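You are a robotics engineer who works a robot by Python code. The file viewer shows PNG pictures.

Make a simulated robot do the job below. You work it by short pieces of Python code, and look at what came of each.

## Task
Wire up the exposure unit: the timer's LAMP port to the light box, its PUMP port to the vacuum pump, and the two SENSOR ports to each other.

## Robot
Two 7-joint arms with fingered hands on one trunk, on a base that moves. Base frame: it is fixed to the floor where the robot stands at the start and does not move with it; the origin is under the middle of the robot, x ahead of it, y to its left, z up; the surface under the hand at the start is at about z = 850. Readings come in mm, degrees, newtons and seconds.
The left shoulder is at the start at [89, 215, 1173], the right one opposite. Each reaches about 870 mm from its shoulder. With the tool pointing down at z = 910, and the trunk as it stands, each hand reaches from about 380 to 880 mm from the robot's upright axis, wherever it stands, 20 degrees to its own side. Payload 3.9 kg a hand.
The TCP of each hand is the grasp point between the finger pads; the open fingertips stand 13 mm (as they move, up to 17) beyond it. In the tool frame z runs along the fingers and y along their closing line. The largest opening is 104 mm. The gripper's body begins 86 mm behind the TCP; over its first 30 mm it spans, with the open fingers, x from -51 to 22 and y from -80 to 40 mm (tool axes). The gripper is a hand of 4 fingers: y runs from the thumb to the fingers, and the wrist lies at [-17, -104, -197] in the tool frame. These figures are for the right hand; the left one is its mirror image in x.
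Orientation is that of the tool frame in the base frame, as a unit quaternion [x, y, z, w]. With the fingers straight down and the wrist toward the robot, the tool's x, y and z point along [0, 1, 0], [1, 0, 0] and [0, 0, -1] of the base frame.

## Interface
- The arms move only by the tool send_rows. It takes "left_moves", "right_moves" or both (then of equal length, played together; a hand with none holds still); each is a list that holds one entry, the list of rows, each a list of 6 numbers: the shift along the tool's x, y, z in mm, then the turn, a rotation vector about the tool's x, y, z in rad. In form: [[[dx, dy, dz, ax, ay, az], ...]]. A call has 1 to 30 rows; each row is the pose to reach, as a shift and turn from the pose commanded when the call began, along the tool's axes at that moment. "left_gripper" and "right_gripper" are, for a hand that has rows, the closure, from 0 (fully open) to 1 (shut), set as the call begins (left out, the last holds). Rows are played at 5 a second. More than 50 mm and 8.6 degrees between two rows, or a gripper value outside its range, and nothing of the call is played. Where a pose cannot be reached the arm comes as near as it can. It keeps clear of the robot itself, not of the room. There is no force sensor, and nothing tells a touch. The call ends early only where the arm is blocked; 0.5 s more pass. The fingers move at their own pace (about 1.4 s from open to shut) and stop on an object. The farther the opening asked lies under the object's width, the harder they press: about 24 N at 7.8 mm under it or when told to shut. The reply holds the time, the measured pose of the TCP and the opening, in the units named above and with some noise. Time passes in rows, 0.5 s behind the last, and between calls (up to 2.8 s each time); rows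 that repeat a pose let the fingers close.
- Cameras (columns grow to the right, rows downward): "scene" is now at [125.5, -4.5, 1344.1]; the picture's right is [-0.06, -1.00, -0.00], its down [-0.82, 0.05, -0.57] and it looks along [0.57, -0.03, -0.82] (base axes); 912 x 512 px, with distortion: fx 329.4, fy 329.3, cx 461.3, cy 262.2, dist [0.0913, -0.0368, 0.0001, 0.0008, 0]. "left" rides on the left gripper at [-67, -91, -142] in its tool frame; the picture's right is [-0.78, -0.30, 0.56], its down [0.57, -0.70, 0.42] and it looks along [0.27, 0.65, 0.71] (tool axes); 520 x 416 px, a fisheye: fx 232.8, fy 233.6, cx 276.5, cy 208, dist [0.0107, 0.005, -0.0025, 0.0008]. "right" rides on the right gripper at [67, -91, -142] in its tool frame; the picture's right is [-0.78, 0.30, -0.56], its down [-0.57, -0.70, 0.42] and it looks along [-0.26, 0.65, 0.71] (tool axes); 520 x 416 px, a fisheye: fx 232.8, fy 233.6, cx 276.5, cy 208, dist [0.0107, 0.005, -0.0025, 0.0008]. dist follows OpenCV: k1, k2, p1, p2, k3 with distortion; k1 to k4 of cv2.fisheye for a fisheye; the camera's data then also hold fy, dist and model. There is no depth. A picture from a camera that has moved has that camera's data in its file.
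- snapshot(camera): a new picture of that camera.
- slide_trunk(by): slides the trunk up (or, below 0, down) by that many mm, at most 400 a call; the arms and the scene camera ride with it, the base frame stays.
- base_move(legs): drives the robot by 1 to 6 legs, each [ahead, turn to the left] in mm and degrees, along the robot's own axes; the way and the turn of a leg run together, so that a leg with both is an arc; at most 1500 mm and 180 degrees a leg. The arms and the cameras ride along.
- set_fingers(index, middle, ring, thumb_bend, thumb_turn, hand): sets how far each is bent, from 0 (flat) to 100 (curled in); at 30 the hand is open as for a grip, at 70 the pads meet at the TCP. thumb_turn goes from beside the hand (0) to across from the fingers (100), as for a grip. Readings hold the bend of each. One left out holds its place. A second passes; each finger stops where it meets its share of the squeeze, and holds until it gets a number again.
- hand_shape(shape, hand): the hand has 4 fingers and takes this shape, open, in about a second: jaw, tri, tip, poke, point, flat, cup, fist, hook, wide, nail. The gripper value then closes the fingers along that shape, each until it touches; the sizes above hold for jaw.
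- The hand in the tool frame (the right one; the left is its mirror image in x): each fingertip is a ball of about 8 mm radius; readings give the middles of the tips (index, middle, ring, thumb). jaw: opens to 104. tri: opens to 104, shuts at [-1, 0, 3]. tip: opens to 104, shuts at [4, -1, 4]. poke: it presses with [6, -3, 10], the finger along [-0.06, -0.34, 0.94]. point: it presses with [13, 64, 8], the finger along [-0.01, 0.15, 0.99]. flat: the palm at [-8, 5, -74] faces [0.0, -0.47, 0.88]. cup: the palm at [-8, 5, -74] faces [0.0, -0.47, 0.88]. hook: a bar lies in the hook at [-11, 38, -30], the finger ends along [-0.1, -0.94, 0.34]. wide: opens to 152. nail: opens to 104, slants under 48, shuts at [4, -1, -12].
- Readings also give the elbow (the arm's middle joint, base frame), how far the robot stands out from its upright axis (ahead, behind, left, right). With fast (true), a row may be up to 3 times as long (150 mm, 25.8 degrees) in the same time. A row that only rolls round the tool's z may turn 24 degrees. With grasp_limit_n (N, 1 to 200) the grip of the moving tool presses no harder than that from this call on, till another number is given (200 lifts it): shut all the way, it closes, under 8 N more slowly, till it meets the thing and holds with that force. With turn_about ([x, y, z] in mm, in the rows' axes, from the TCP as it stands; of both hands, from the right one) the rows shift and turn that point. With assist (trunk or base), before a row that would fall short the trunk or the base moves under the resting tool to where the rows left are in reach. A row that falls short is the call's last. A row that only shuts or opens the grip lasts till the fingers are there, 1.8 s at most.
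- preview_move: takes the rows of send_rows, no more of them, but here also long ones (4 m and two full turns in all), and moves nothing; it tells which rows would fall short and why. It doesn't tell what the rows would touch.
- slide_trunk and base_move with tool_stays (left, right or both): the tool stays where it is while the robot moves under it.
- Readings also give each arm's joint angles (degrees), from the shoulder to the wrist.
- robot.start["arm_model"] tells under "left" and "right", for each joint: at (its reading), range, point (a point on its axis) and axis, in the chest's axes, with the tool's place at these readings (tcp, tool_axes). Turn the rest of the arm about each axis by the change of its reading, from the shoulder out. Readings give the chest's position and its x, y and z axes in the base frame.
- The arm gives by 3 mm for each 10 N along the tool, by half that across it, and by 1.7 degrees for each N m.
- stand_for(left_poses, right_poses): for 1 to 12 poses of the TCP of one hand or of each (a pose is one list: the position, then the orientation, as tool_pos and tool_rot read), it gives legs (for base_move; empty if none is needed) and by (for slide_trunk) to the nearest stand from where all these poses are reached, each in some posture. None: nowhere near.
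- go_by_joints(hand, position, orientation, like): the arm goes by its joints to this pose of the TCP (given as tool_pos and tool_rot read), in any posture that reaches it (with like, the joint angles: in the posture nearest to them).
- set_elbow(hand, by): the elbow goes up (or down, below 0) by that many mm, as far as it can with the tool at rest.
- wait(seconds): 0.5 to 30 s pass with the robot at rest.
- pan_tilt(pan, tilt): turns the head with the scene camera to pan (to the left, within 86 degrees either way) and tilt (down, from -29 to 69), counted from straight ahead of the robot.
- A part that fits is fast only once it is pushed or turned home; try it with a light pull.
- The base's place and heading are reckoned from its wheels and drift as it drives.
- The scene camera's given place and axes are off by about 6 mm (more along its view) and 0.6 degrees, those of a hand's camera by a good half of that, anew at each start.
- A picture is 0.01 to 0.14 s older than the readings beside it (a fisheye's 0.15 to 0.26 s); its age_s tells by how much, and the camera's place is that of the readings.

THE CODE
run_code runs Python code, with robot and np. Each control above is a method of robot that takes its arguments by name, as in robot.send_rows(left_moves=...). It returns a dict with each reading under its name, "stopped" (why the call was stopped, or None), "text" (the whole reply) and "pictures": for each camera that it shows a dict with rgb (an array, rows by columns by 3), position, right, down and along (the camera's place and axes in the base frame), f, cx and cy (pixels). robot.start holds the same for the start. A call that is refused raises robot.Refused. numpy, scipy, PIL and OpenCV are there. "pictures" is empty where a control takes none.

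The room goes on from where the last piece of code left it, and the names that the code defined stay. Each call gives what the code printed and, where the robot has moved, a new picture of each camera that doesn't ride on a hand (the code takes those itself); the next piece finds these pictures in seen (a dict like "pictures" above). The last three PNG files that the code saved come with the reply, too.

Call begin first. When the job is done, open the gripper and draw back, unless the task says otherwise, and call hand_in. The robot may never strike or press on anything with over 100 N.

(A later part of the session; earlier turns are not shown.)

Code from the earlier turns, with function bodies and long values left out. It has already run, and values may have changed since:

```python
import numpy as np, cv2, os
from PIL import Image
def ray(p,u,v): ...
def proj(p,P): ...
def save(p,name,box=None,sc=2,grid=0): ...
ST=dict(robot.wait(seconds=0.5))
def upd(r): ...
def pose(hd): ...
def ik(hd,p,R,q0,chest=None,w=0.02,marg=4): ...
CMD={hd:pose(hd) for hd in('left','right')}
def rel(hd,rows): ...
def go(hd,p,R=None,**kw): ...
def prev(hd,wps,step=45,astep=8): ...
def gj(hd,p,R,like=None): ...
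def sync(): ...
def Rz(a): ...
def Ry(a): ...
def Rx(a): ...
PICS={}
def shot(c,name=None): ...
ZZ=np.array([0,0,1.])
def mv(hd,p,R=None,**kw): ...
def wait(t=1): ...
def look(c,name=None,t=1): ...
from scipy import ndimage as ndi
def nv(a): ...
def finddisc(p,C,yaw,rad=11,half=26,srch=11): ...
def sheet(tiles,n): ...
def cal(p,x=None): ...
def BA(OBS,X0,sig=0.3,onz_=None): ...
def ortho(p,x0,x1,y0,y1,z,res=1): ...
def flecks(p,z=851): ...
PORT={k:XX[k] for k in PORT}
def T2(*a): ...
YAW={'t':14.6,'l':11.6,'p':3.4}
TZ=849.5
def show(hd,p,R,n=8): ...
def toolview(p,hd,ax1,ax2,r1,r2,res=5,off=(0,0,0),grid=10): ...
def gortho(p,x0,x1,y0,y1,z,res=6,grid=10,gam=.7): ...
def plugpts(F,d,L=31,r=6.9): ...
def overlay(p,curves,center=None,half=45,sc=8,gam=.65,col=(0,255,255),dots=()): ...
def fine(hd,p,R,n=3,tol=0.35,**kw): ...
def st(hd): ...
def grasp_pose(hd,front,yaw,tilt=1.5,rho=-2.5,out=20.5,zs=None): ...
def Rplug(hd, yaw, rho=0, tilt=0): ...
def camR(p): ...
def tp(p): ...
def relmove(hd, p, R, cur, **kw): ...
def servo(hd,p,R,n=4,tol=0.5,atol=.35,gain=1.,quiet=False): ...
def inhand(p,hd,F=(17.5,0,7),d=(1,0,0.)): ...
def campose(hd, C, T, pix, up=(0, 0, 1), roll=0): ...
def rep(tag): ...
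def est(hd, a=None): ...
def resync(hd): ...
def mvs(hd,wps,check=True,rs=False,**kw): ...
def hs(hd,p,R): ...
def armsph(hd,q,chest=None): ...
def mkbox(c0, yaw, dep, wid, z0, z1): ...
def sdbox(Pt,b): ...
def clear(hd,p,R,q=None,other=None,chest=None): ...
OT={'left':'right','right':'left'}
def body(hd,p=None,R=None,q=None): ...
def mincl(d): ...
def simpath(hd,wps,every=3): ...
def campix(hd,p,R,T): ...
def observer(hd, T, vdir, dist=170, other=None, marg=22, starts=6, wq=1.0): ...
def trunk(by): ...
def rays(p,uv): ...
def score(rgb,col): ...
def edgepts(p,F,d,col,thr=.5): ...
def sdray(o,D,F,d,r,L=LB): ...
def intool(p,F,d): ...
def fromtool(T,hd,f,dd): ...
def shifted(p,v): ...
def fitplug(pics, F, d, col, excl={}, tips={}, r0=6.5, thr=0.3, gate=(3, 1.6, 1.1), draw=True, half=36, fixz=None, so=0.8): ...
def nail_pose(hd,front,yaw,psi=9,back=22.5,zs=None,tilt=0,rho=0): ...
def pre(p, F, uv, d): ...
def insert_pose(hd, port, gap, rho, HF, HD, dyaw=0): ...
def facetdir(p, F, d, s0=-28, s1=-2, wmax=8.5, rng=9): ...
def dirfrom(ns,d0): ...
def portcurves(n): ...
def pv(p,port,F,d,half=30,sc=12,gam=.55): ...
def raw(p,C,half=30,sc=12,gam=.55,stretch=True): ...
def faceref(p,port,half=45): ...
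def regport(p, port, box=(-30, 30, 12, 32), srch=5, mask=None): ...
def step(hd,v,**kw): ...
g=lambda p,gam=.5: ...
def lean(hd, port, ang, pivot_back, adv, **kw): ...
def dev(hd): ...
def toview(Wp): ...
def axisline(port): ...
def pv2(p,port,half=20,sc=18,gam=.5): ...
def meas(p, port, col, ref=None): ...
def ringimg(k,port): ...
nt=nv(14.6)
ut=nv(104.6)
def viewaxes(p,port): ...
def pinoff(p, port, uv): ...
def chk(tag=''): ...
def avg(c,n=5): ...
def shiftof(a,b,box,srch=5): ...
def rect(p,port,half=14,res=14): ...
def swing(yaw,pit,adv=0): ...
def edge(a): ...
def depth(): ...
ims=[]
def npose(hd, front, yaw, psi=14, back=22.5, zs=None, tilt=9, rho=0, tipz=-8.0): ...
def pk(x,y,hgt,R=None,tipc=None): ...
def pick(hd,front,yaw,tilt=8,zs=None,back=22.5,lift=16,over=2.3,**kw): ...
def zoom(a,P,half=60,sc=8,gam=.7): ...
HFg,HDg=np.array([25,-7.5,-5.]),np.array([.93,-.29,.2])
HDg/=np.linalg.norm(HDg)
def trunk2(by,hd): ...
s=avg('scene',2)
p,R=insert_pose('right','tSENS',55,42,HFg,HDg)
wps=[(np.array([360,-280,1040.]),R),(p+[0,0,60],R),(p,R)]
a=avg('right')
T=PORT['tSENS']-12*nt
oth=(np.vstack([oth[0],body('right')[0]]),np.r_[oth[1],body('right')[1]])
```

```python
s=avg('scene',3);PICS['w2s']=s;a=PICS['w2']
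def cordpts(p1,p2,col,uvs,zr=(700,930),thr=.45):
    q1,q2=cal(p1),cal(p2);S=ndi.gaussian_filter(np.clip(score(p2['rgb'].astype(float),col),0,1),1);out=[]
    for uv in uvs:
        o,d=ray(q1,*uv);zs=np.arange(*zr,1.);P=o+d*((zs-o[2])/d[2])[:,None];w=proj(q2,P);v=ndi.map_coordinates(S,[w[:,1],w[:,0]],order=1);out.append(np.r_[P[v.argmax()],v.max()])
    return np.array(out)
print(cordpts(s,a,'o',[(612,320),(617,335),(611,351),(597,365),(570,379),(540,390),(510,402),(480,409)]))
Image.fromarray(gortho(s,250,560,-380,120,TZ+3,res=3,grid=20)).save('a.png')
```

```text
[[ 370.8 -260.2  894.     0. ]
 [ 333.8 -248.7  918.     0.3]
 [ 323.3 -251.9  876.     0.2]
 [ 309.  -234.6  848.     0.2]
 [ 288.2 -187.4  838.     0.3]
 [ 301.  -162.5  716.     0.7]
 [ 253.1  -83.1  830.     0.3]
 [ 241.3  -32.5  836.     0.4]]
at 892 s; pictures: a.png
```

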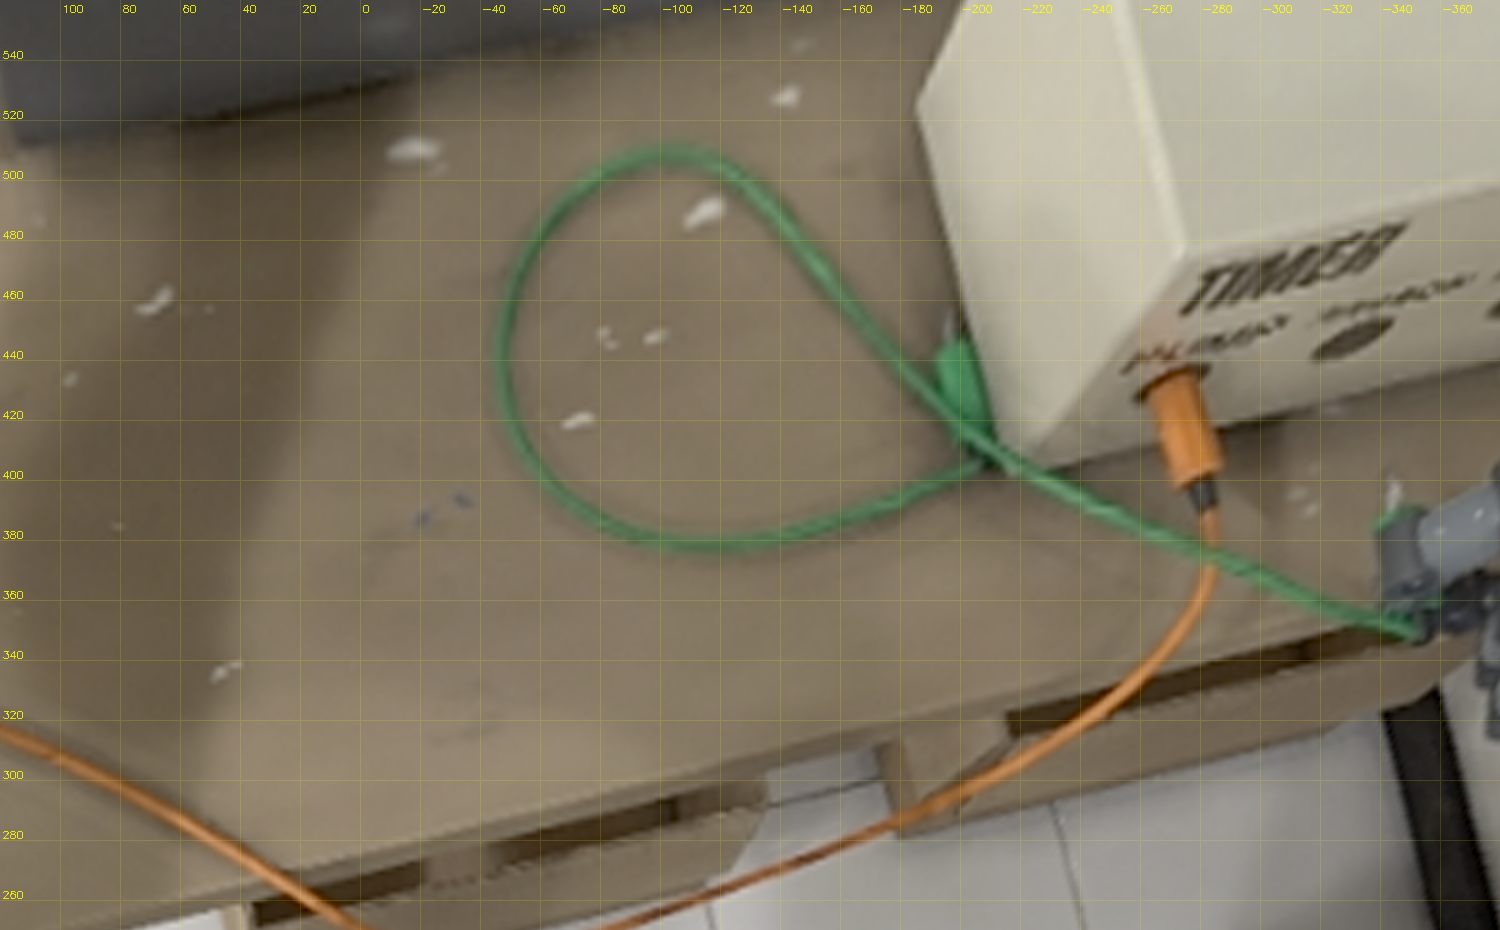

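```python
cord=np.array([[366,-261,898],[345,-264,893],[325,-253,876],[309,-235,850],[288,-187,838],[270,-135,832],[253,-83,830],[241,-32,836],[262,20,850.]])
oth2=(np.vstack([oth[0],cord]),np.r_[oth[1],np.full(len(cord),3.)])
obS=observer('left',T,np.cos(np.radians(26))*ut+np.sin(np.radians(26))*ZZ-.2*nt,175,other=oth2,marg=25,starts=8)
obT=observer('left',T,np.cos(np.radians(62))*ut+np.sin(np.radians(62))*ZZ-.2*nt,175,other=oth2,marg=25,starts=8)
p,R,ql=obS[0];print(R,ST['left_joint angles'],pose('left')[0])
pre_=p+[0,150,90];show('left',pre_,R,4)
```

```text
4.4 [ 39.  13. -91.  96. -40.  -8. -96.] tcp [ 265. -329.  963.] uv [389.  77.] dist 183 [-0.41  0.81  0.43] ('other', 6, 24)
4.4 [  60.   14. -106.  100.  -21.  -17. -102.] tcp [ 257. -314.  911.] uv [420. 112.] dist 181 [-0.41  0.8   0.43] ('other', 6, 25)
4.4 [  60.   14. -106.  100.  -21.  -17. -101.] tcp [ 257. -314.  911.] uv [420. 112.] dist 181 [-0.41  0.8   0.43] ('other', 6, 25)
3.1 [  92.   13.  -90.   87. -109.   76.  -75.] tcp [ 388. -165.  893.] uv [434. 140.] dist 180 [-0.31  0.39  0.87] ('table', 10, 25)
3.1 [  99.   12.  -97.   86. -101.   70.  -75.] tcp [ 386. -164.  893.] uv [432. 134.] dist 181 [-0.3   0.39  0.87] ('timer', 3, 25)
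3.7 [ 73.  11. -87.  88. -91.  45. -44.] tcp [ 250. -295.  914.] uv [344.  51.] dist 178 [-0.3   0.4   0.87] ('other', 4, 25)
[[-1.  -0.1  0. ]
 [-0.  -0.4 -0.9]
 [ 0.1 -0.9  0.4]] [89.4, 127.0, -80.1, 128.2, -83.8, 69.7, -142.3] [ 399.7  339.5 1118.3]
    [ 58.  47. -96. 128. -66. -11. -55.] el [ 311.  374. 1125.]
    [  26.   41.  -64.  127. -106.   21.  -30.] el [ 210.  380. 1015.]
at 892 s; pictures: none, as the robot has not moved
```

```python
pS,RS,qS=obS[1];pT,RT,qT=obT[2]
pre_=pS+[30,190,130];q_,e=ik('left',pre_,RS,qS);print(q_,e,mincl(clear('left',pre_,RS,q_,oth2)))
gj('left',pre_,RS,like=q_);resync('left')
wps=[(pS+[0,60,60],RS),(pS,RS)];w=simpath('left',wps,2)
if w[2]>12:
    mvs('left',wps,step=15);wait(1);l=avg('left');PICS['w3']=l;save(l,'a.png')
    a=avg('right');PICS['w3r']=a;F,d=fromtool(tp(a),'right',HFg,HDg)
    Image.fromarray(np.hstack([overlay(x,plugpts(F,d,30.5,6.5),center=F-5*d,half=36,sc=11) for x in(l,a)])).save('b.png')
```

```text
[ 50.6  60.  -74.6 132.1 -91.8  20.9 -30.7] 0.025127867929837996 ('table', 3, 120)
left at [ 287.8 -124.1 1040.2] q [ 48.8  59.4 -73.1 132.1 -92.9  22.  -30.4] el [268.1, 430.4, 1137.3]
[ 282. -145. 1029.] 0.0 [  38.   50.  -64.  129. -103.   31.  -28.] el [ 250.  408. 1078.] ('table', 3, 109)
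[ 272. -189. 1006.] 0.0 [  32.   38.  -63.  124. -114.   37.  -24.] el [ 242.  363. 1026.] ('table', 3, 91)
[ 262. -232.  982.] 0.0 [  31.   28.  -66.  117. -122.   37.  -22.] el [ 241.  320. 1001.] ('table', 3, 78)
[ 257. -274.  951.] 0.0 [  31.   20.  -69.  107. -125.   35.  -23.] el [240. 281. 986.] ('other', 6, 57)
[ 257. -314.  911.] 0.0 [  33.   13.  -74.   95. -124.   29.  -26.] el [242. 242. 981.] ('other', 6, 25)
worst ('other', 6, 25)
left at [ 256.8 -314.   911.5] err [ 0.  -0.3  0.7] 0.11 w 23.1 q [  43.9   14.   -80.6   95.2 -126.7   22.3  -12.2] el [288.5, 237.7, 1019.2]
at 900 s; pictures: scene, a.png, b.png
```

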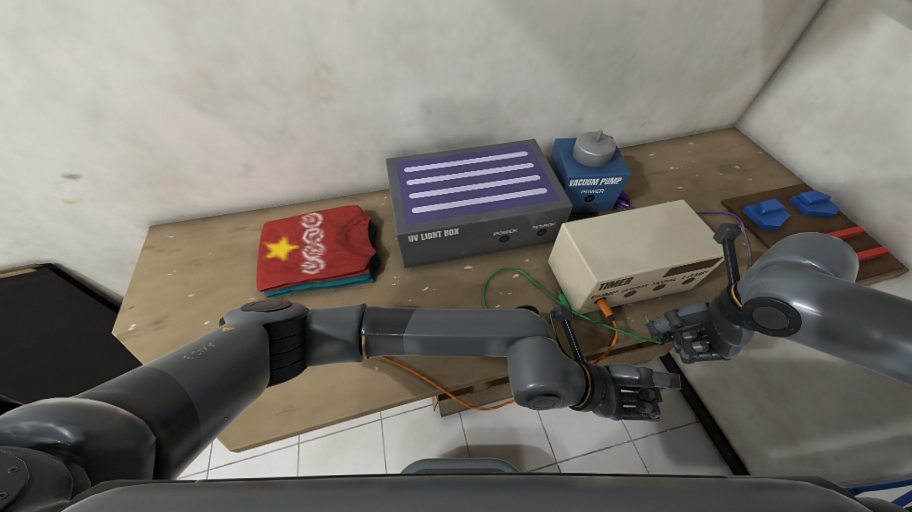

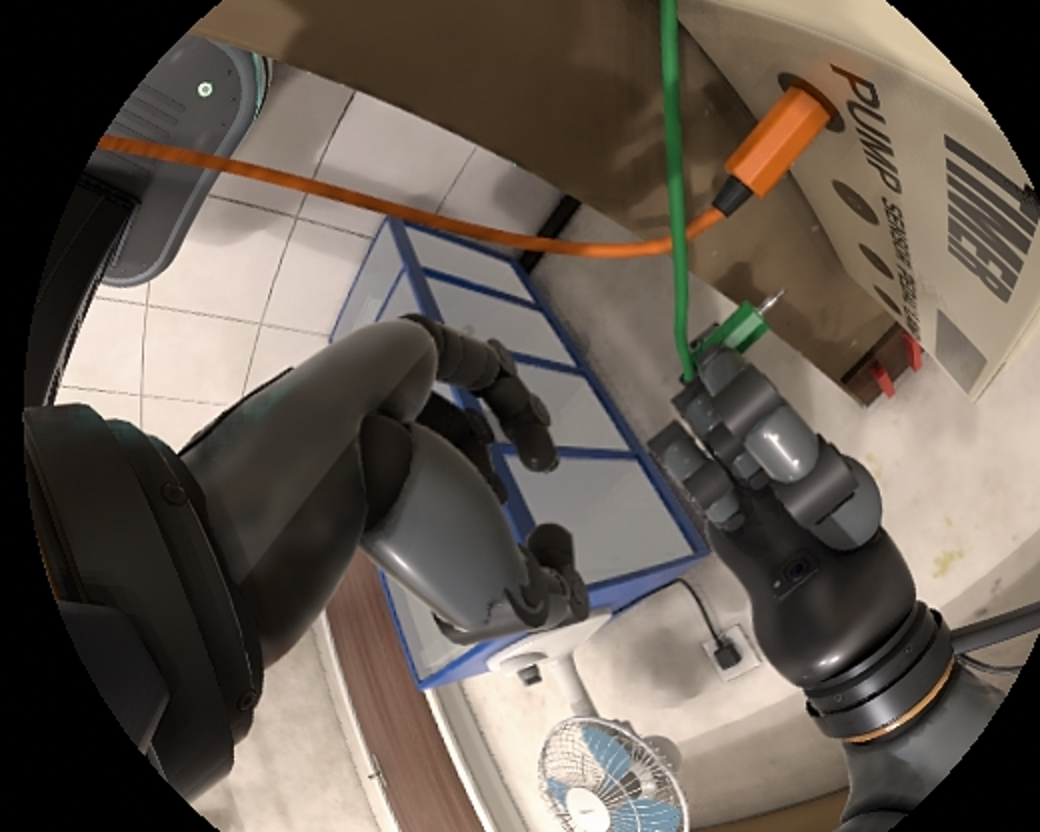

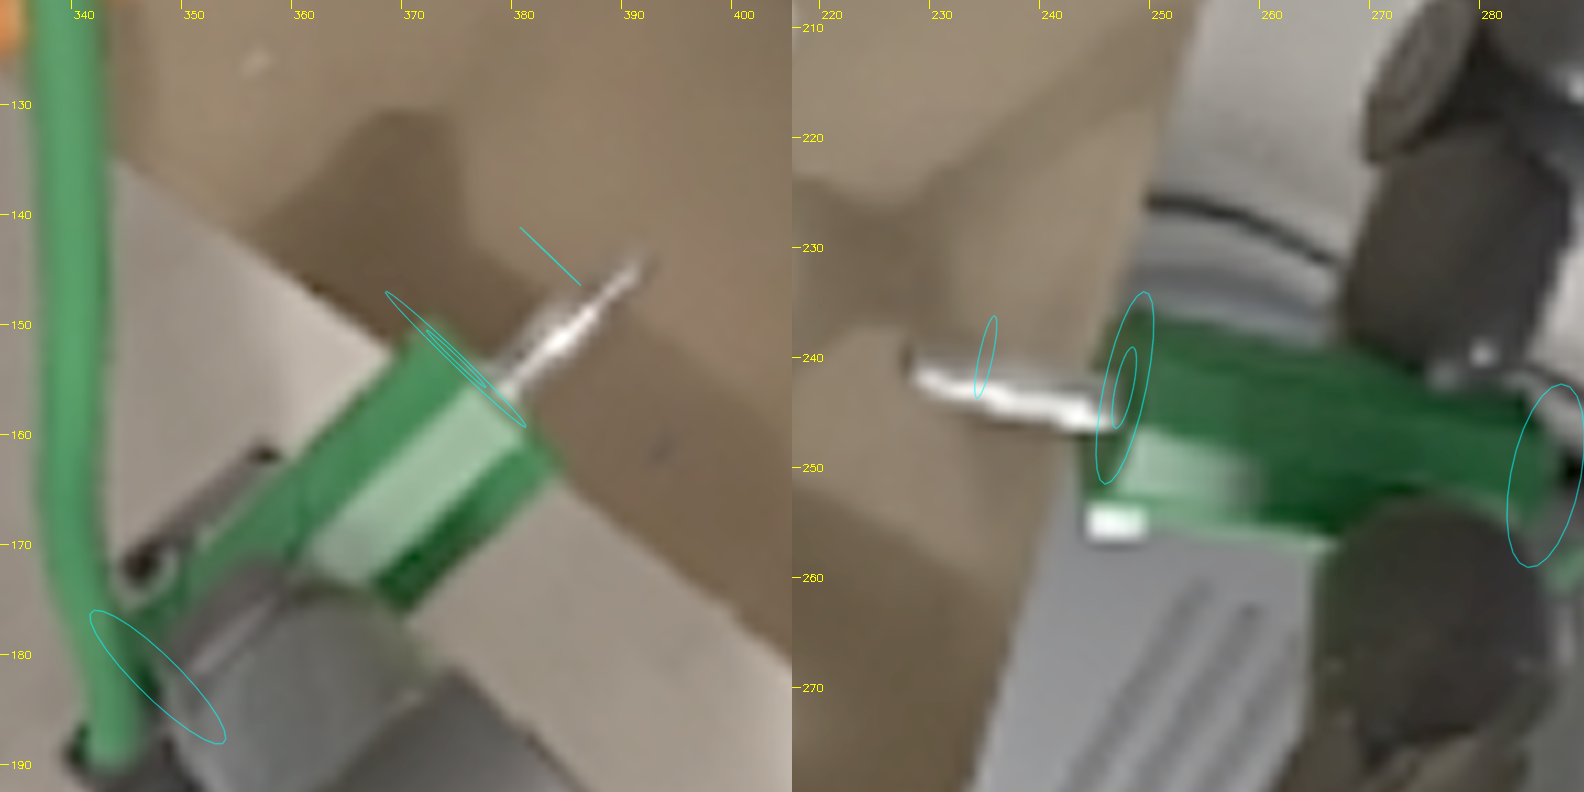

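```python
l=PICS['w3'];a=PICS['w3r']
def tri2(obs):
    A=np.zeros((3,3));b=np.zeros(3);rs=[]
    for p,uv in obs:
        o,d=ray(cal(p),*uv);M=np.eye(3)-np.outer(d,d);A+=M;b+=M@o;rs.append((o,d,M))
    X=np.linalg.solve(A,b);return X,[M@(X-o) for o,d,M in rs]
tipP,r1=tri2([(l,(391.7,144.4)),(a,(228,241.4))]);rootP,r2=tri2([(l,(378,156.3)),(a,(247,245.4))]);print(tipP,r1,rootP,r2,np.linalg.norm(tipP-rootP))
l2=shifted(l,(r1[0]+r2[0])/2-(r1[1]+r2[1])/2)
tipP,r1=tri2([(l2,(391.7,144.4)),(a,(228,241.4))]);rootP,r2=tri2([(l2,(378,156.3)),(a,(247,245.4))]);d0=(tipP-rootP)/np.linalg.norm(tipP-rootP);intool(a,rootP,d0)
ns=[facetdir(l2,rootP,d0,s0=-14,s1=-1),facetdir(a,rootP,d0,s0=-14,s1=-1.5)];d=dirfrom(ns,d0);intool(a,rootP,d)
ns=[facetdir(l2,rootP,d0,s0=-14,s1=-1),facetdir(a,rootP,d0,s0=-28,s1=-1.5)];d=dirfrom(ns,d0);f_,d_=intool(a,rootP,d)
def gpts(F,d,r=6.5):
    d=d/np.linalg.norm(d);a=np.cross(d,[0.1,0.2,1]);a/=np.linalg.norm(a);b=np.cross(d,a);t=np.radians(np.arange(0,361,15))[:,None]
    cir=lambda c,r:c+r*(np.cos(t)*a+np.sin(t)*b)
    return [cir(F,r),cir(F-30.5*d,r),cir(F+14.5*d,1.75),np.array([F-40*d,F+25*d])]
Image.fromarray(np.hstack([overlay(x,gpts(rootP,d),center=rootP-5*d,half=36,sc=11) for x in(l2,a)])).save('b.png');print(np.degrees(np.arctan2(d[1],d[0])),np.degrees(np.arcsin(d[2])))
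```

```text
[ 377.5 -314.2  902.1] [array([ 0.7,  0.3, -0.1]), array([-0.7, -0.3,  0.1])] [ 364.1 -317.4  900.7] [array([ 0.4,  0.1, -0.1]), array([-0.4, -0.1,  0.1])] 13.812400146650239
in tool F [ 25.46 -10.96  -7.03] yaw to thumb 20.1 pitch down 6.5
  facet turn -3.0 peak 1.33
  facet turn -2.5 peak 1.28
in tool F [ 25.46 -10.96  -7.03] yaw to thumb 21.4 pitch down 10.0
  facet turn -3.0 peak 1.33
  facet turn -3.75 peak 1.75
in tool F [ 25.46 -10.96  -7.03] yaw to thumb 22.7 pitch down 10.3
17.86680405250054 4.58423879071243
at 900 s; pictures: b.png
```

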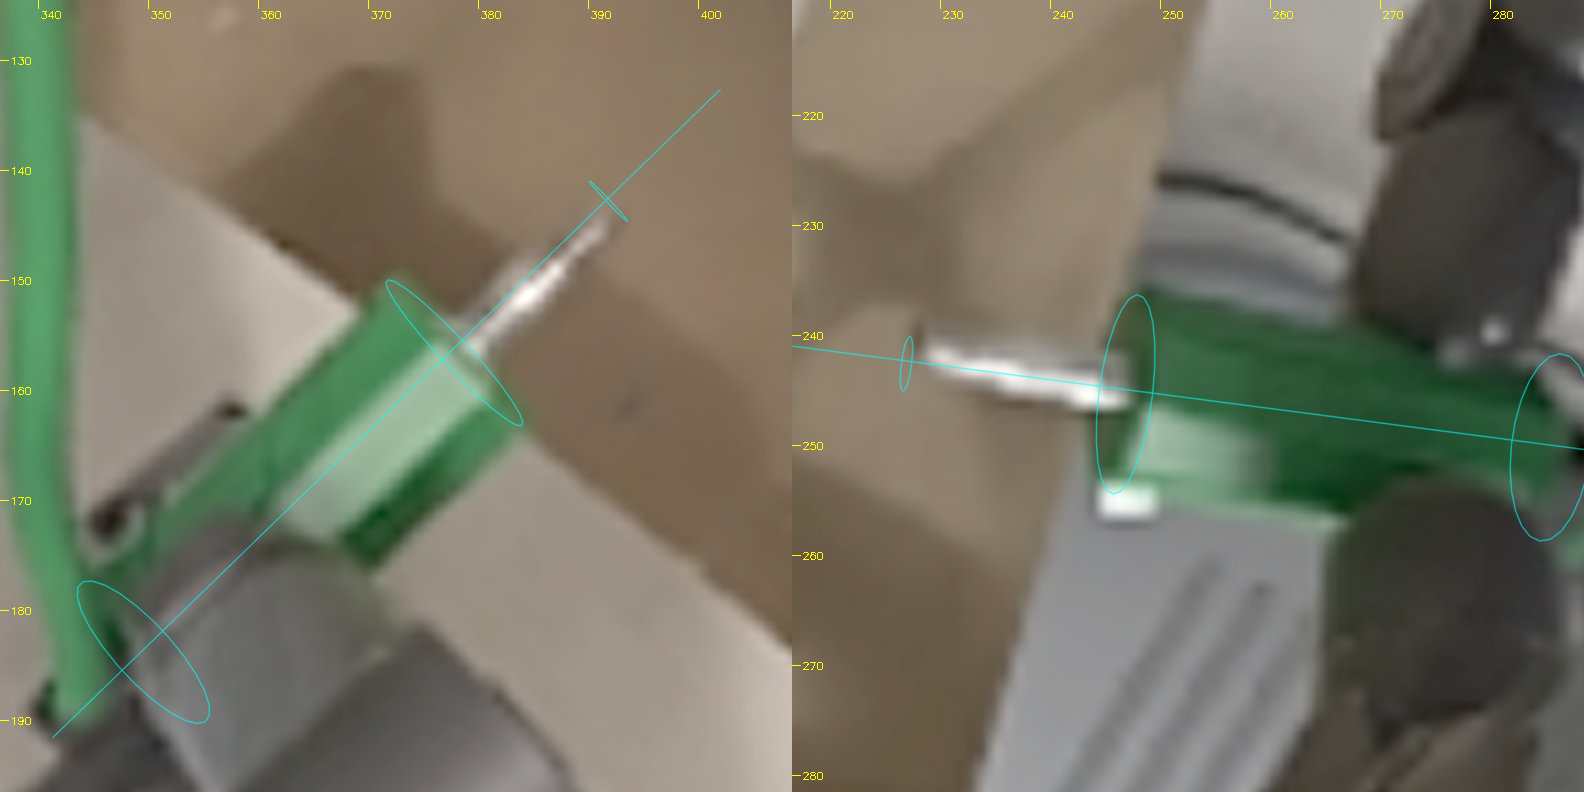

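```python
def hd_(yaw,pit): y,p_=np.radians([yaw,pit]);return np.array([np.cos(y)*np.cos(p_),-np.sin(y)*np.cos(p_),np.sin(p_)])
HFg=np.array([25.4,-10.8,-7.1]);HDg=hd_(22,10)
PORT0={k:v.copy() for k,v in PORT.items()}
PORT['tPUMP']=PORT0['tPUMP']+2*nt;PORT['tSENS']=PORT0['tSENS']+1.3*nt
resync('right');p,R=insert_pose('right','tSENS',20,42,HFg,HDg)
mvs('right',[(p-15*nt,R),(p,R)],step=4,astep=1.5);wait(1);print(dev('right'))
l=avg('left');PICS['w4']=l;ql=regport(l,'tSENS',box=(-25,25,12,30))
F,d=fromtool(est('right'),'right',HFg,HDg)
Image.fromarray(np.hstack([raw(ql,PORT['tSENS']-12*nt,half=30,sc=13),overlay(ql,gpts(F,d)+portcurves('tSENS')+axisline('tSENS'),center=PORT['tSENS']-12*nt,half=30,sc=13)])).save('b.png')
```

```text
right at [ 374.3 -309.9  891.8] err [0.4 0.1 2.7] 0.25 w 6.3 q [-10.   94.4 -12.1 133.1  88.2 -72.1 137.4] el [82.4, -516.9, 1232.1]
(array([ 0.2, -0.5,  2.1]), array([0.2, 0.2, 0.1]))
port px [427.07 100.69] shift [-0.44  1.92] ncc 0.8
at 905 s; pictures: scene, b.png
```

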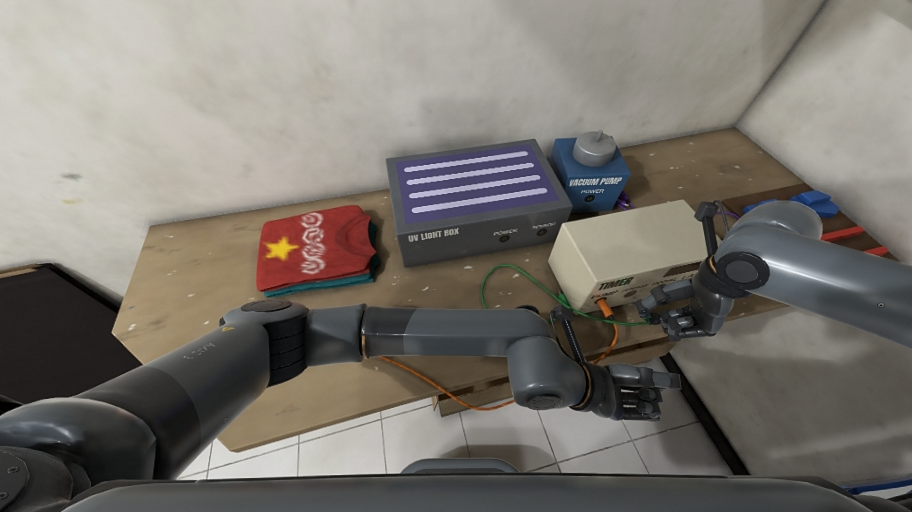

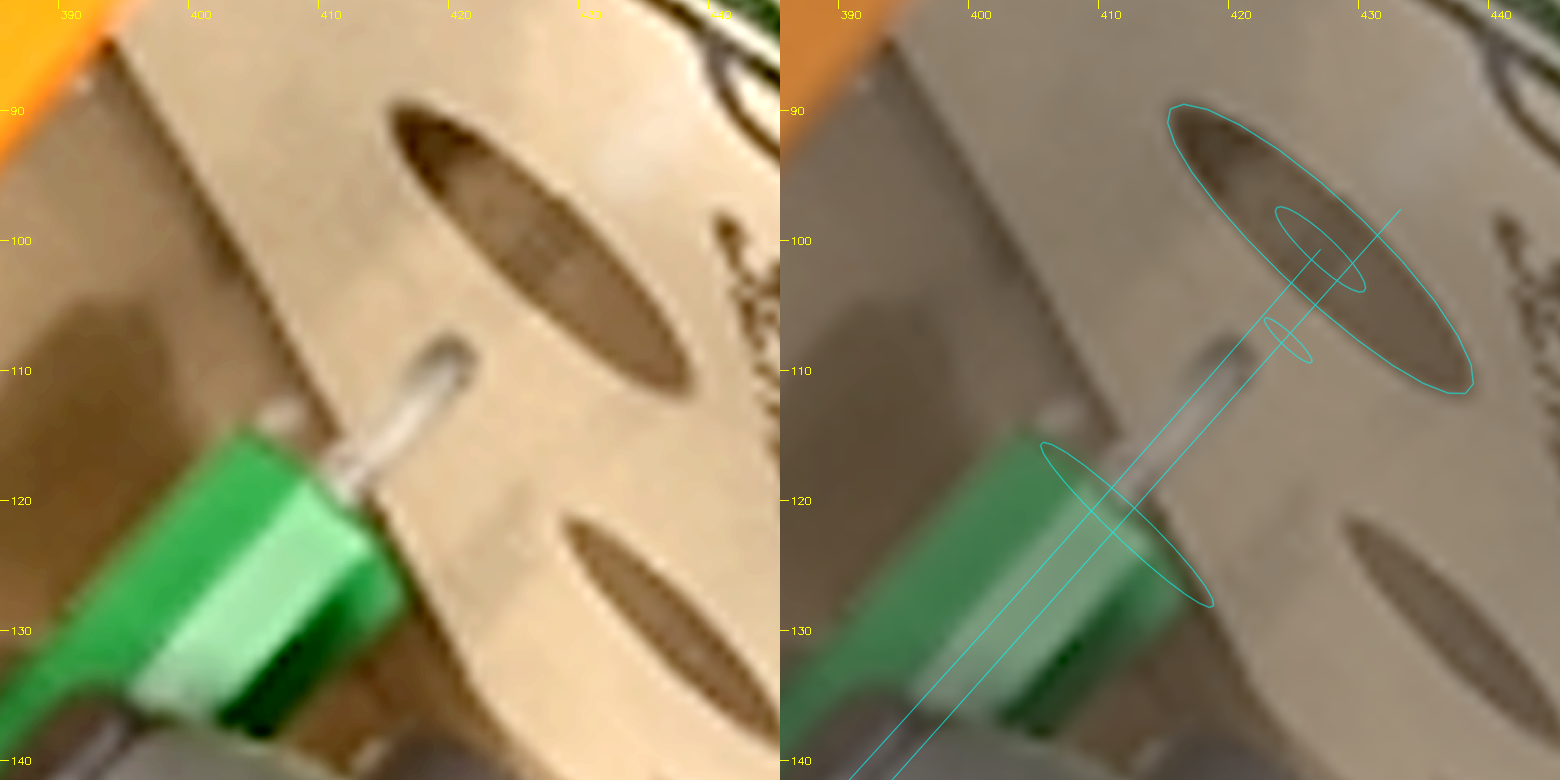

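```python
o1=pinoff(ql,'tSENS',(420.1,109.3));print(np.degrees(np.arcsin(facetdir(ql,F,d,s0=-14,s1=-1)@nt)))
wps=[(pT+[-10,0,10],RT),(pT,RT)];w=simpath('left',wps,2)
if w[2]>12:
    mvs('left',wps,step=15,astep=5);wait(1);l=avg('left');PICS['w5']=l;qt=regport(l,'tSENS',box=(-25,25,12,30));save(l,'a.png')
    F,d=fromtool(est('right'),'right',HFg,HDg)
    Image.fromarray(np.hstack([raw(qt,PORT['tSENS']-12*nt,half=30,sc=13),overlay(qt,gpts(F,d)+portcurves('tSENS')+axisline('tSENS'),center=PORT['tSENS']-12*nt,half=30,sc=13)])).save('b.png')
```

```text
offset 0.28 along (left,up) [-0.44  0.9 ] out 8.3
  facet turn 0.5 peak 1.32
-0.30253855729852486
[ 254. -311.  913.] 0.0 [  45.   14.  -79.   95. -119.   29.  -22.] el [ 291.  237. 1022.] ('table', 3, 48)
[ 249. -304.  918.] 0.0 [  64.   14.  -87.   94. -104.   30.  -26.] el [ 347.  215. 1097.] ('table', 3, 47)
[ 243. -298.  922.] 0.0 [ 72.  12. -87.  92. -94.  39. -37.] el [ 361.  194. 1133.] ('table', 3, 53)
[ 250. -295.  914.] 0.0 [ 74.  11. -87.  88. -90.  44. -44.] el [ 363.  183. 1141.] ('table', 3, 44)
worst ('table', 3, 44)
left at [ 250.9 -293.8  915.6] err [0.5 1.2 1.3] 0.34 w 23.1 q [ 71.4  10.6 -85.2  88.4 -92.2  47.  -43.9] el [360.7, 183.0, 1128.1]
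port px [341.83  36.44] shift [0.28 2.04] ncc 0.83
at 909 s; pictures: scene, a.png, b.png
```

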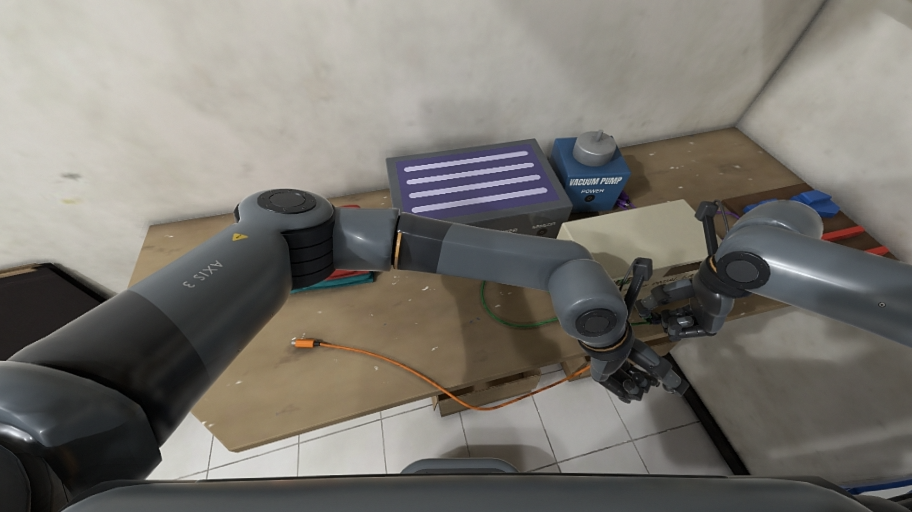

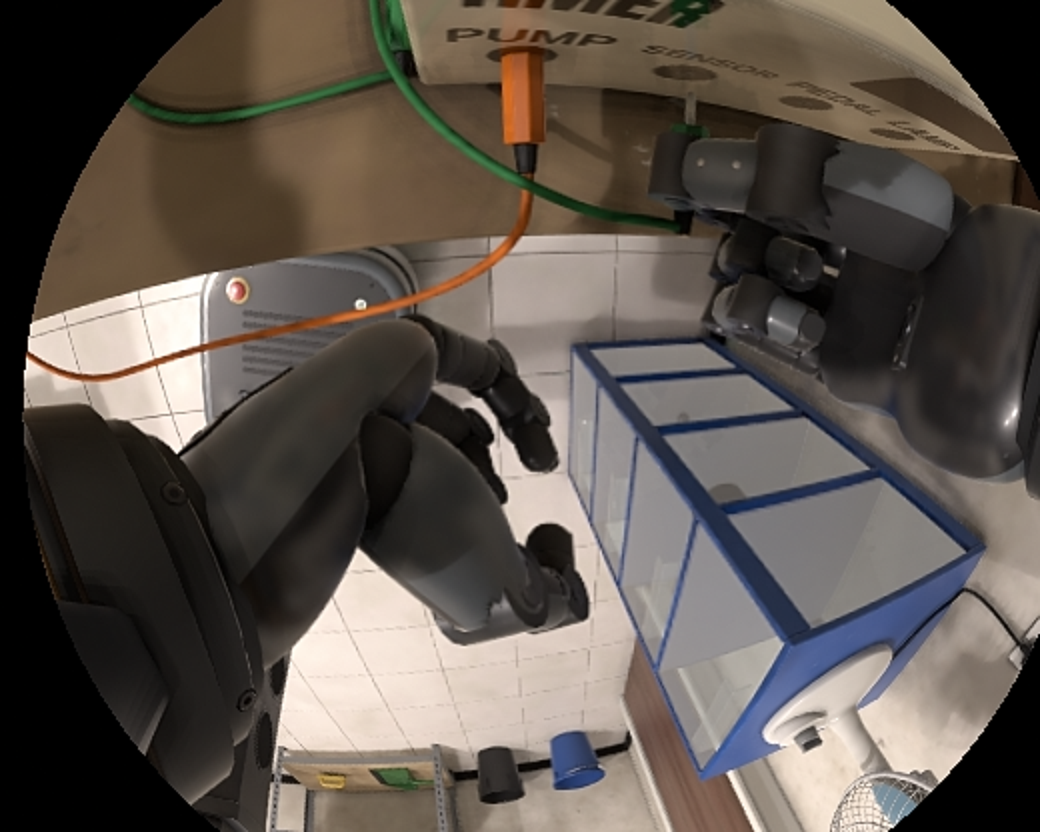

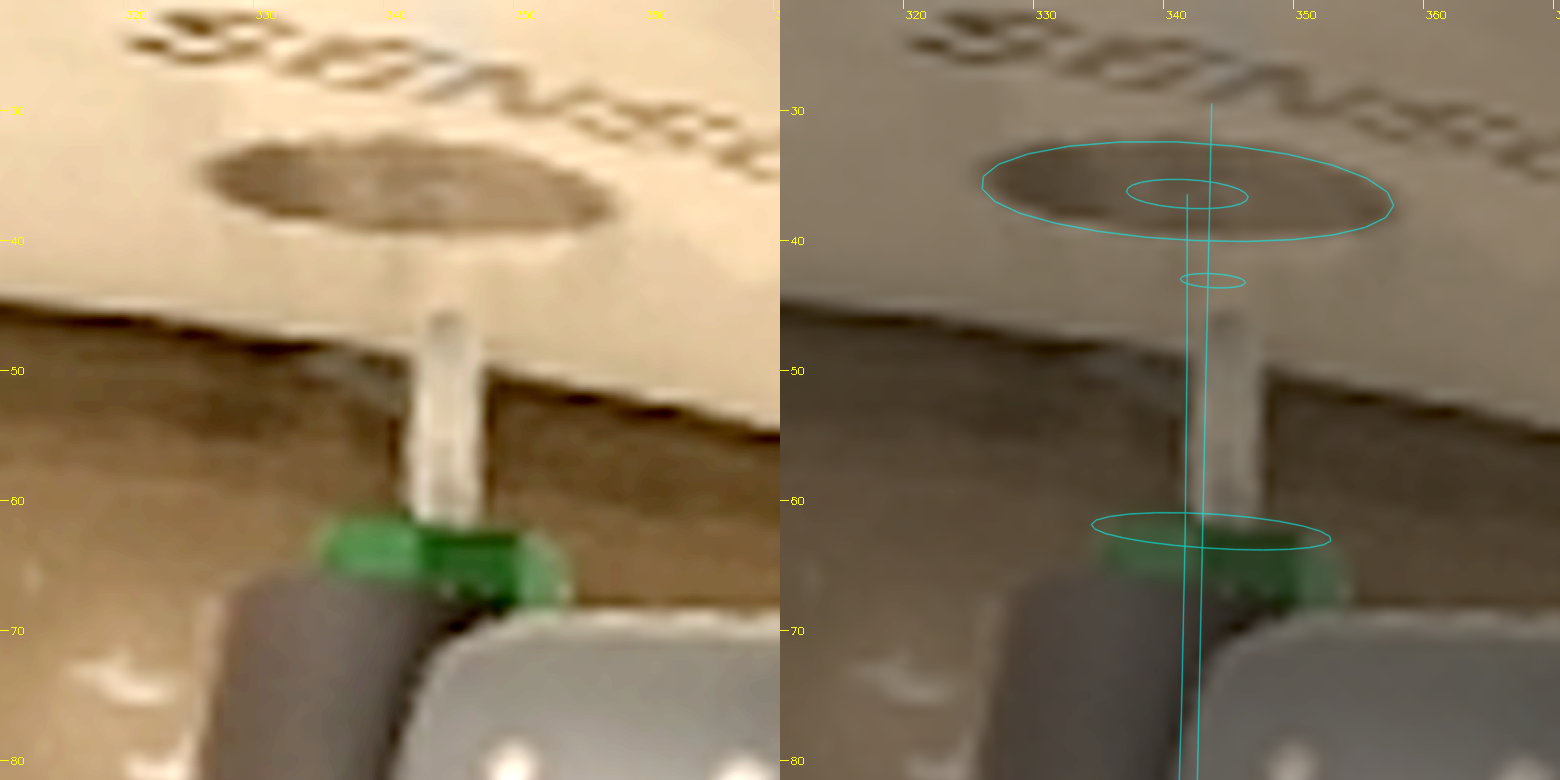

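```python
o2=pinoff(qt,'tSENS',(345.1,47))
def solve2(port,*os):
    u=nv(YAW[port[0]]+90);A=np.array([[w@u,w@ZZ] for o,w in os]);x=np.linalg.lstsq(A,np.array([o for o,w in os]),rcond=None)[0];print('pin is left %.2f up %.2f'%tuple(x));return x[0]*u+x[1]*ZZ
e=solve2('tSENS',o1,o2)
step('right',-e+4.5*nt,step=1.);wait(1)
l=avg('left');qt=regport(l,'tSENS',box=(-25,25,12,30));print(dev('right'))
im1=np.hstack([raw(qt,PORT['tSENS']-9*nt,half=22,sc=16),pv2(qt,'tSENS',half=22,sc=16)])
mvs('left',[(pT+[-10,0,10],RT),(pS+[-5,0,5],RS),(pS,RS)],step=15,astep=5,verbose=False);wait(1)
l=avg('left');ql=regport(l,'tSENS',box=(-25,25,12,30))
im2=np.hstack([raw(ql,PORT['tSENS']-9*nt,half=22,sc=16),pv2(ql,'tSENS',half=22,sc=16)])
Image.fromarray(np.vstack([im1,im2])).save('a.png')
```

```text
offset 2.34 along (left,up) [-0.89  0.46] out 7.6
pin is left -3.33 up -1.34
port px [341.73  36.48] shift [0.28 2.28] ncc 0.83
(array([ 0.9, -2.5,  1.6]), array([0.1, 0.2, 0.1]))
port px [428.85 101.97] shift [-1.36 -0.16] ncc 0.7
at 915 s; pictures: scene, a.png
```

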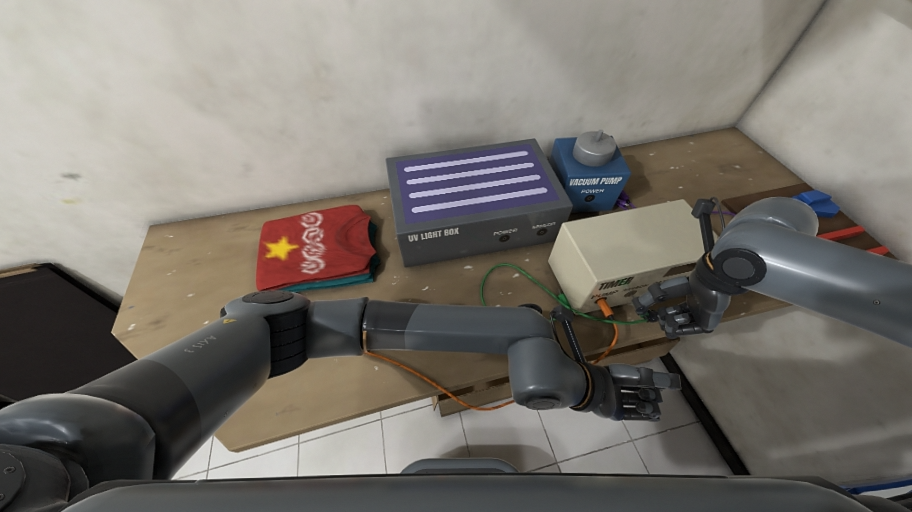

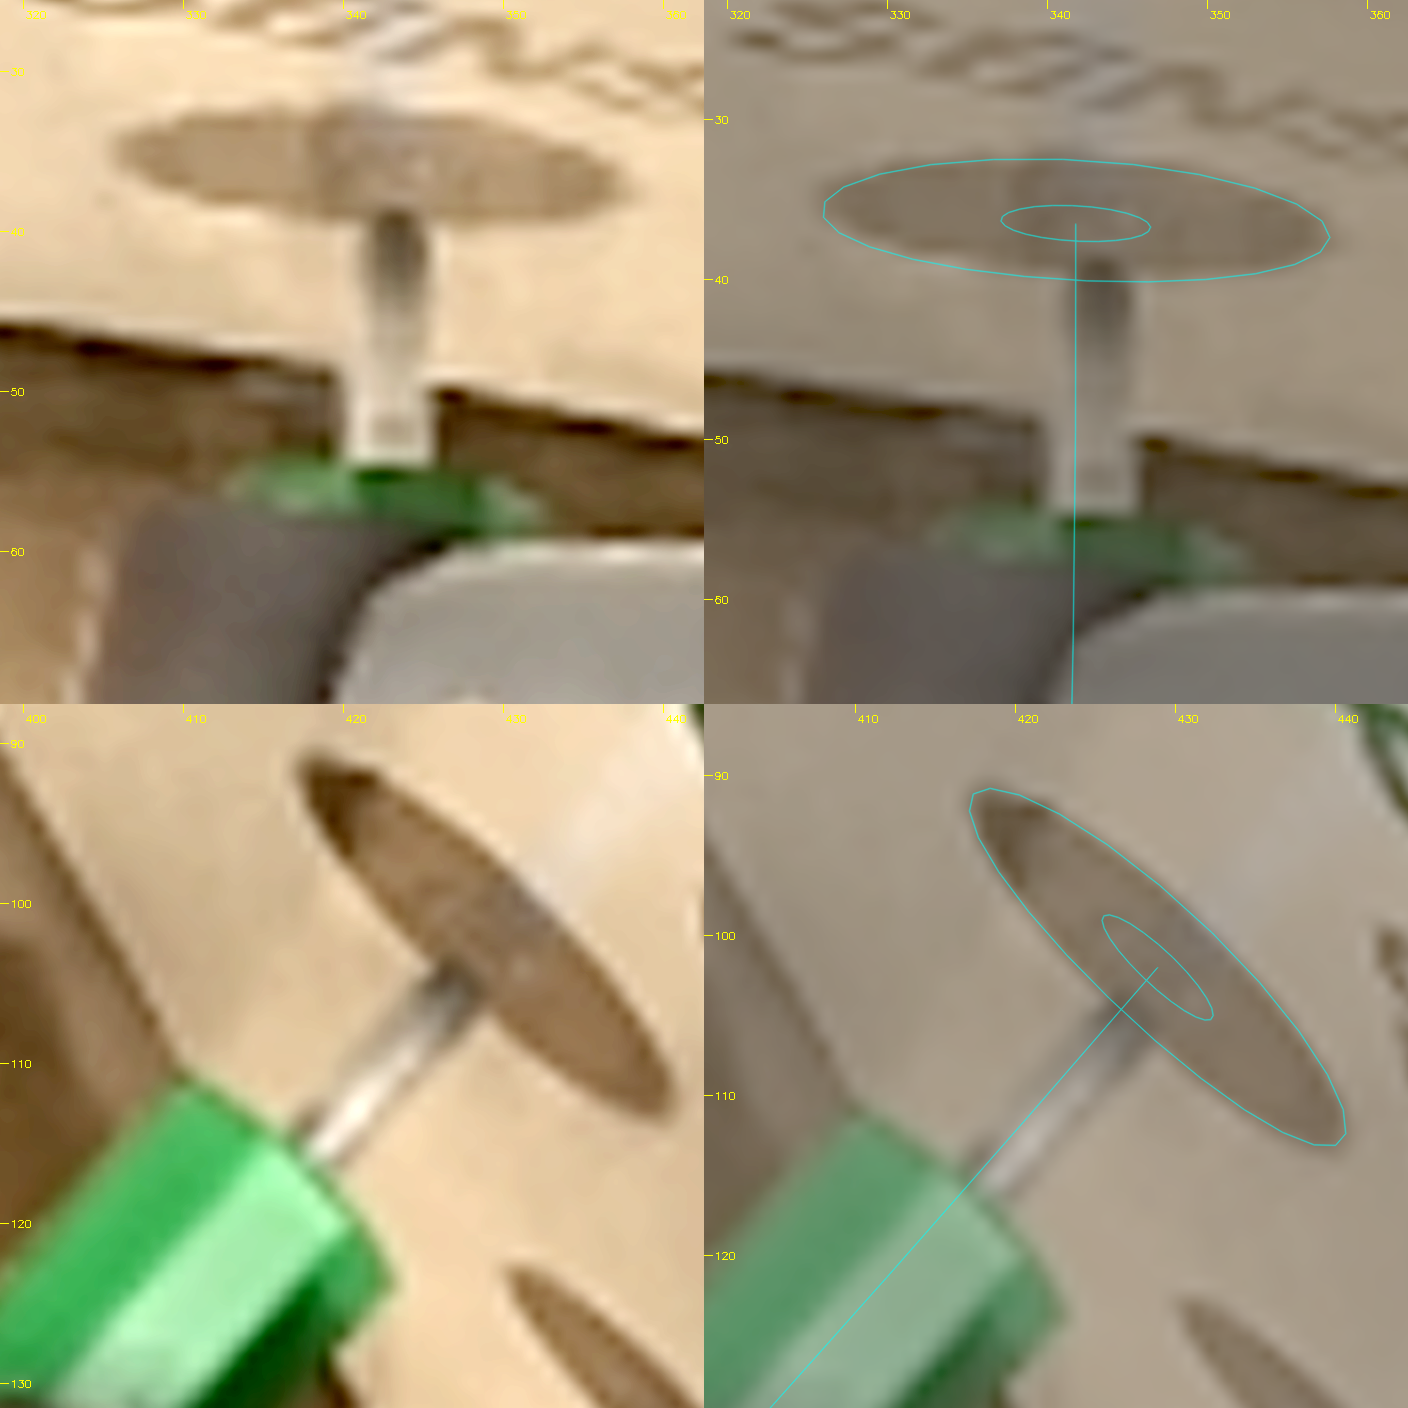

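```python
o2=pinoff(qt,'tSENS',(343.2,41));o1=pinoff(ql,'tSENS',(426.6,105.7));e=solve2('tSENS',o1,o2)
step('right',-1.15*e,step=.6);wait(.6);D0=dev('right')[0];print(D0)
import io,contextlib
def quiet(f,*a,**k):
    with contextlib.redirect_stdout(io.StringIO()): return f(*a,**k)
def gapof(p,port,col,smax=22):
    q_=cal(p);n=nv(YAW[port[0]]);C=PORT[port];v=C-q_['position'];v/=np.linalg.norm(v);w=np.cross(v,n);w/=np.linalg.norm(w)
    s_=np.arange(-4,smax,.1);ww=np.arange(-10,10,.1);S,W=np.meshgrid(s_,ww,indexing='ij');uv=proj(q_,C-S.reshape(-1,1)*n+W.reshape(-1,1)*w)
    I=np.stack([ndi.map_coordinates(p['rgb'][...,k].astype(float),[uv[:,1],uv[:,0]],order=3).reshape(S.shape) for k in range(3)],-1)
    sc=score(I,col);pr=sc[:,(np.abs(ww)>2.8)&(np.abs(ww)<5)].mean(1);gr=np.gradient(ndi.gaussian_filter1d(pr,4));i=gr[:-50].argmax()
    pw=np.clip(sc[i+15:i+45].mean(0),.25,.7)-.25
    return round(float(s_[i]),1),round(float((pw*ww).sum()/max(pw.sum(),1e-6)),1)
def mon(hd,port,col,tag='',box=(-25,25,12,30),half=22,sc=9,cam=None):
    wait(.6);l=avg(cam or OT[hd],3);qq=quiet(regport,l,port,box=box);n=nv(YAW[port[0]]);u=nv(YAW[port[0]]+90)
    dv=dev(hd)[0]-D0;gp=gapof(qq,port,col);px=proj(cal(qq),PORT[port])
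    print(tag,'gap',gp,'| give along %.1f side %.1f up %.1f | port px %.1f %.1f'%(dv@n,dv@u,dv[2],*px))
    im=raw(qq,PORT[port]-8*n,half=half,sc=sc);cv2.putText(im,tag,(60,im.shape[0]-8),0,.6,(255,0,0),2);ims.append(im);return gp[0],float(dv@n)
ims=[];mon('right','tSENS','g','0')
for i in range(7):
    step('right',1.5*nt,step=.75);g_,d_=mon('right','tSENS','g',str(i+1))
    if d_<-3.2: break
Image.fromarray(sheet(ims,4)).save('a.png')
```

```text
offset 1.03 along (left,up) [-0.89  0.46] out 3.2
offset 0.52 along (left,up) [-0.44  0.9 ] out 3.2
pin is left -1.16 up 0.02
[-0.4 -1.5  0.4]
0 gap (14.9, -1.2) | give along -0.0 side 0.1 up -0.0 | port px 428.8 101.9
1 gap (13.3, -0.5) | give along -0.7 side -0.9 up 0.8 | port px 428.9 102.1
2 gap (11.9, -0.7) | give along 0.1 side 0.1 up 0.4 | port px 428.9 102.0
3 gap (9.0, -0.2) | give along 2.1 side -1.0 up -0.2 | port px 428.9 101.4
4 gap (8.3, 0.1) | give along 0.7 side -0.4 up 0.5 | port px 428.8 101.5
5 gap (7.9, 0.2) | give along -0.0 side -1.6 up -0.2 | port px 428.9 100.6
6 gap (5.8, -0.0) | give along 1.1 side -1.2 up 0.1 | port px 428.8 101.2
7 gap (5.3, 0.3) | give along -0.8 side -0.4 up 0.6 | port px 429.0 100.5
at 927 s; pictures: scene, a.png
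```

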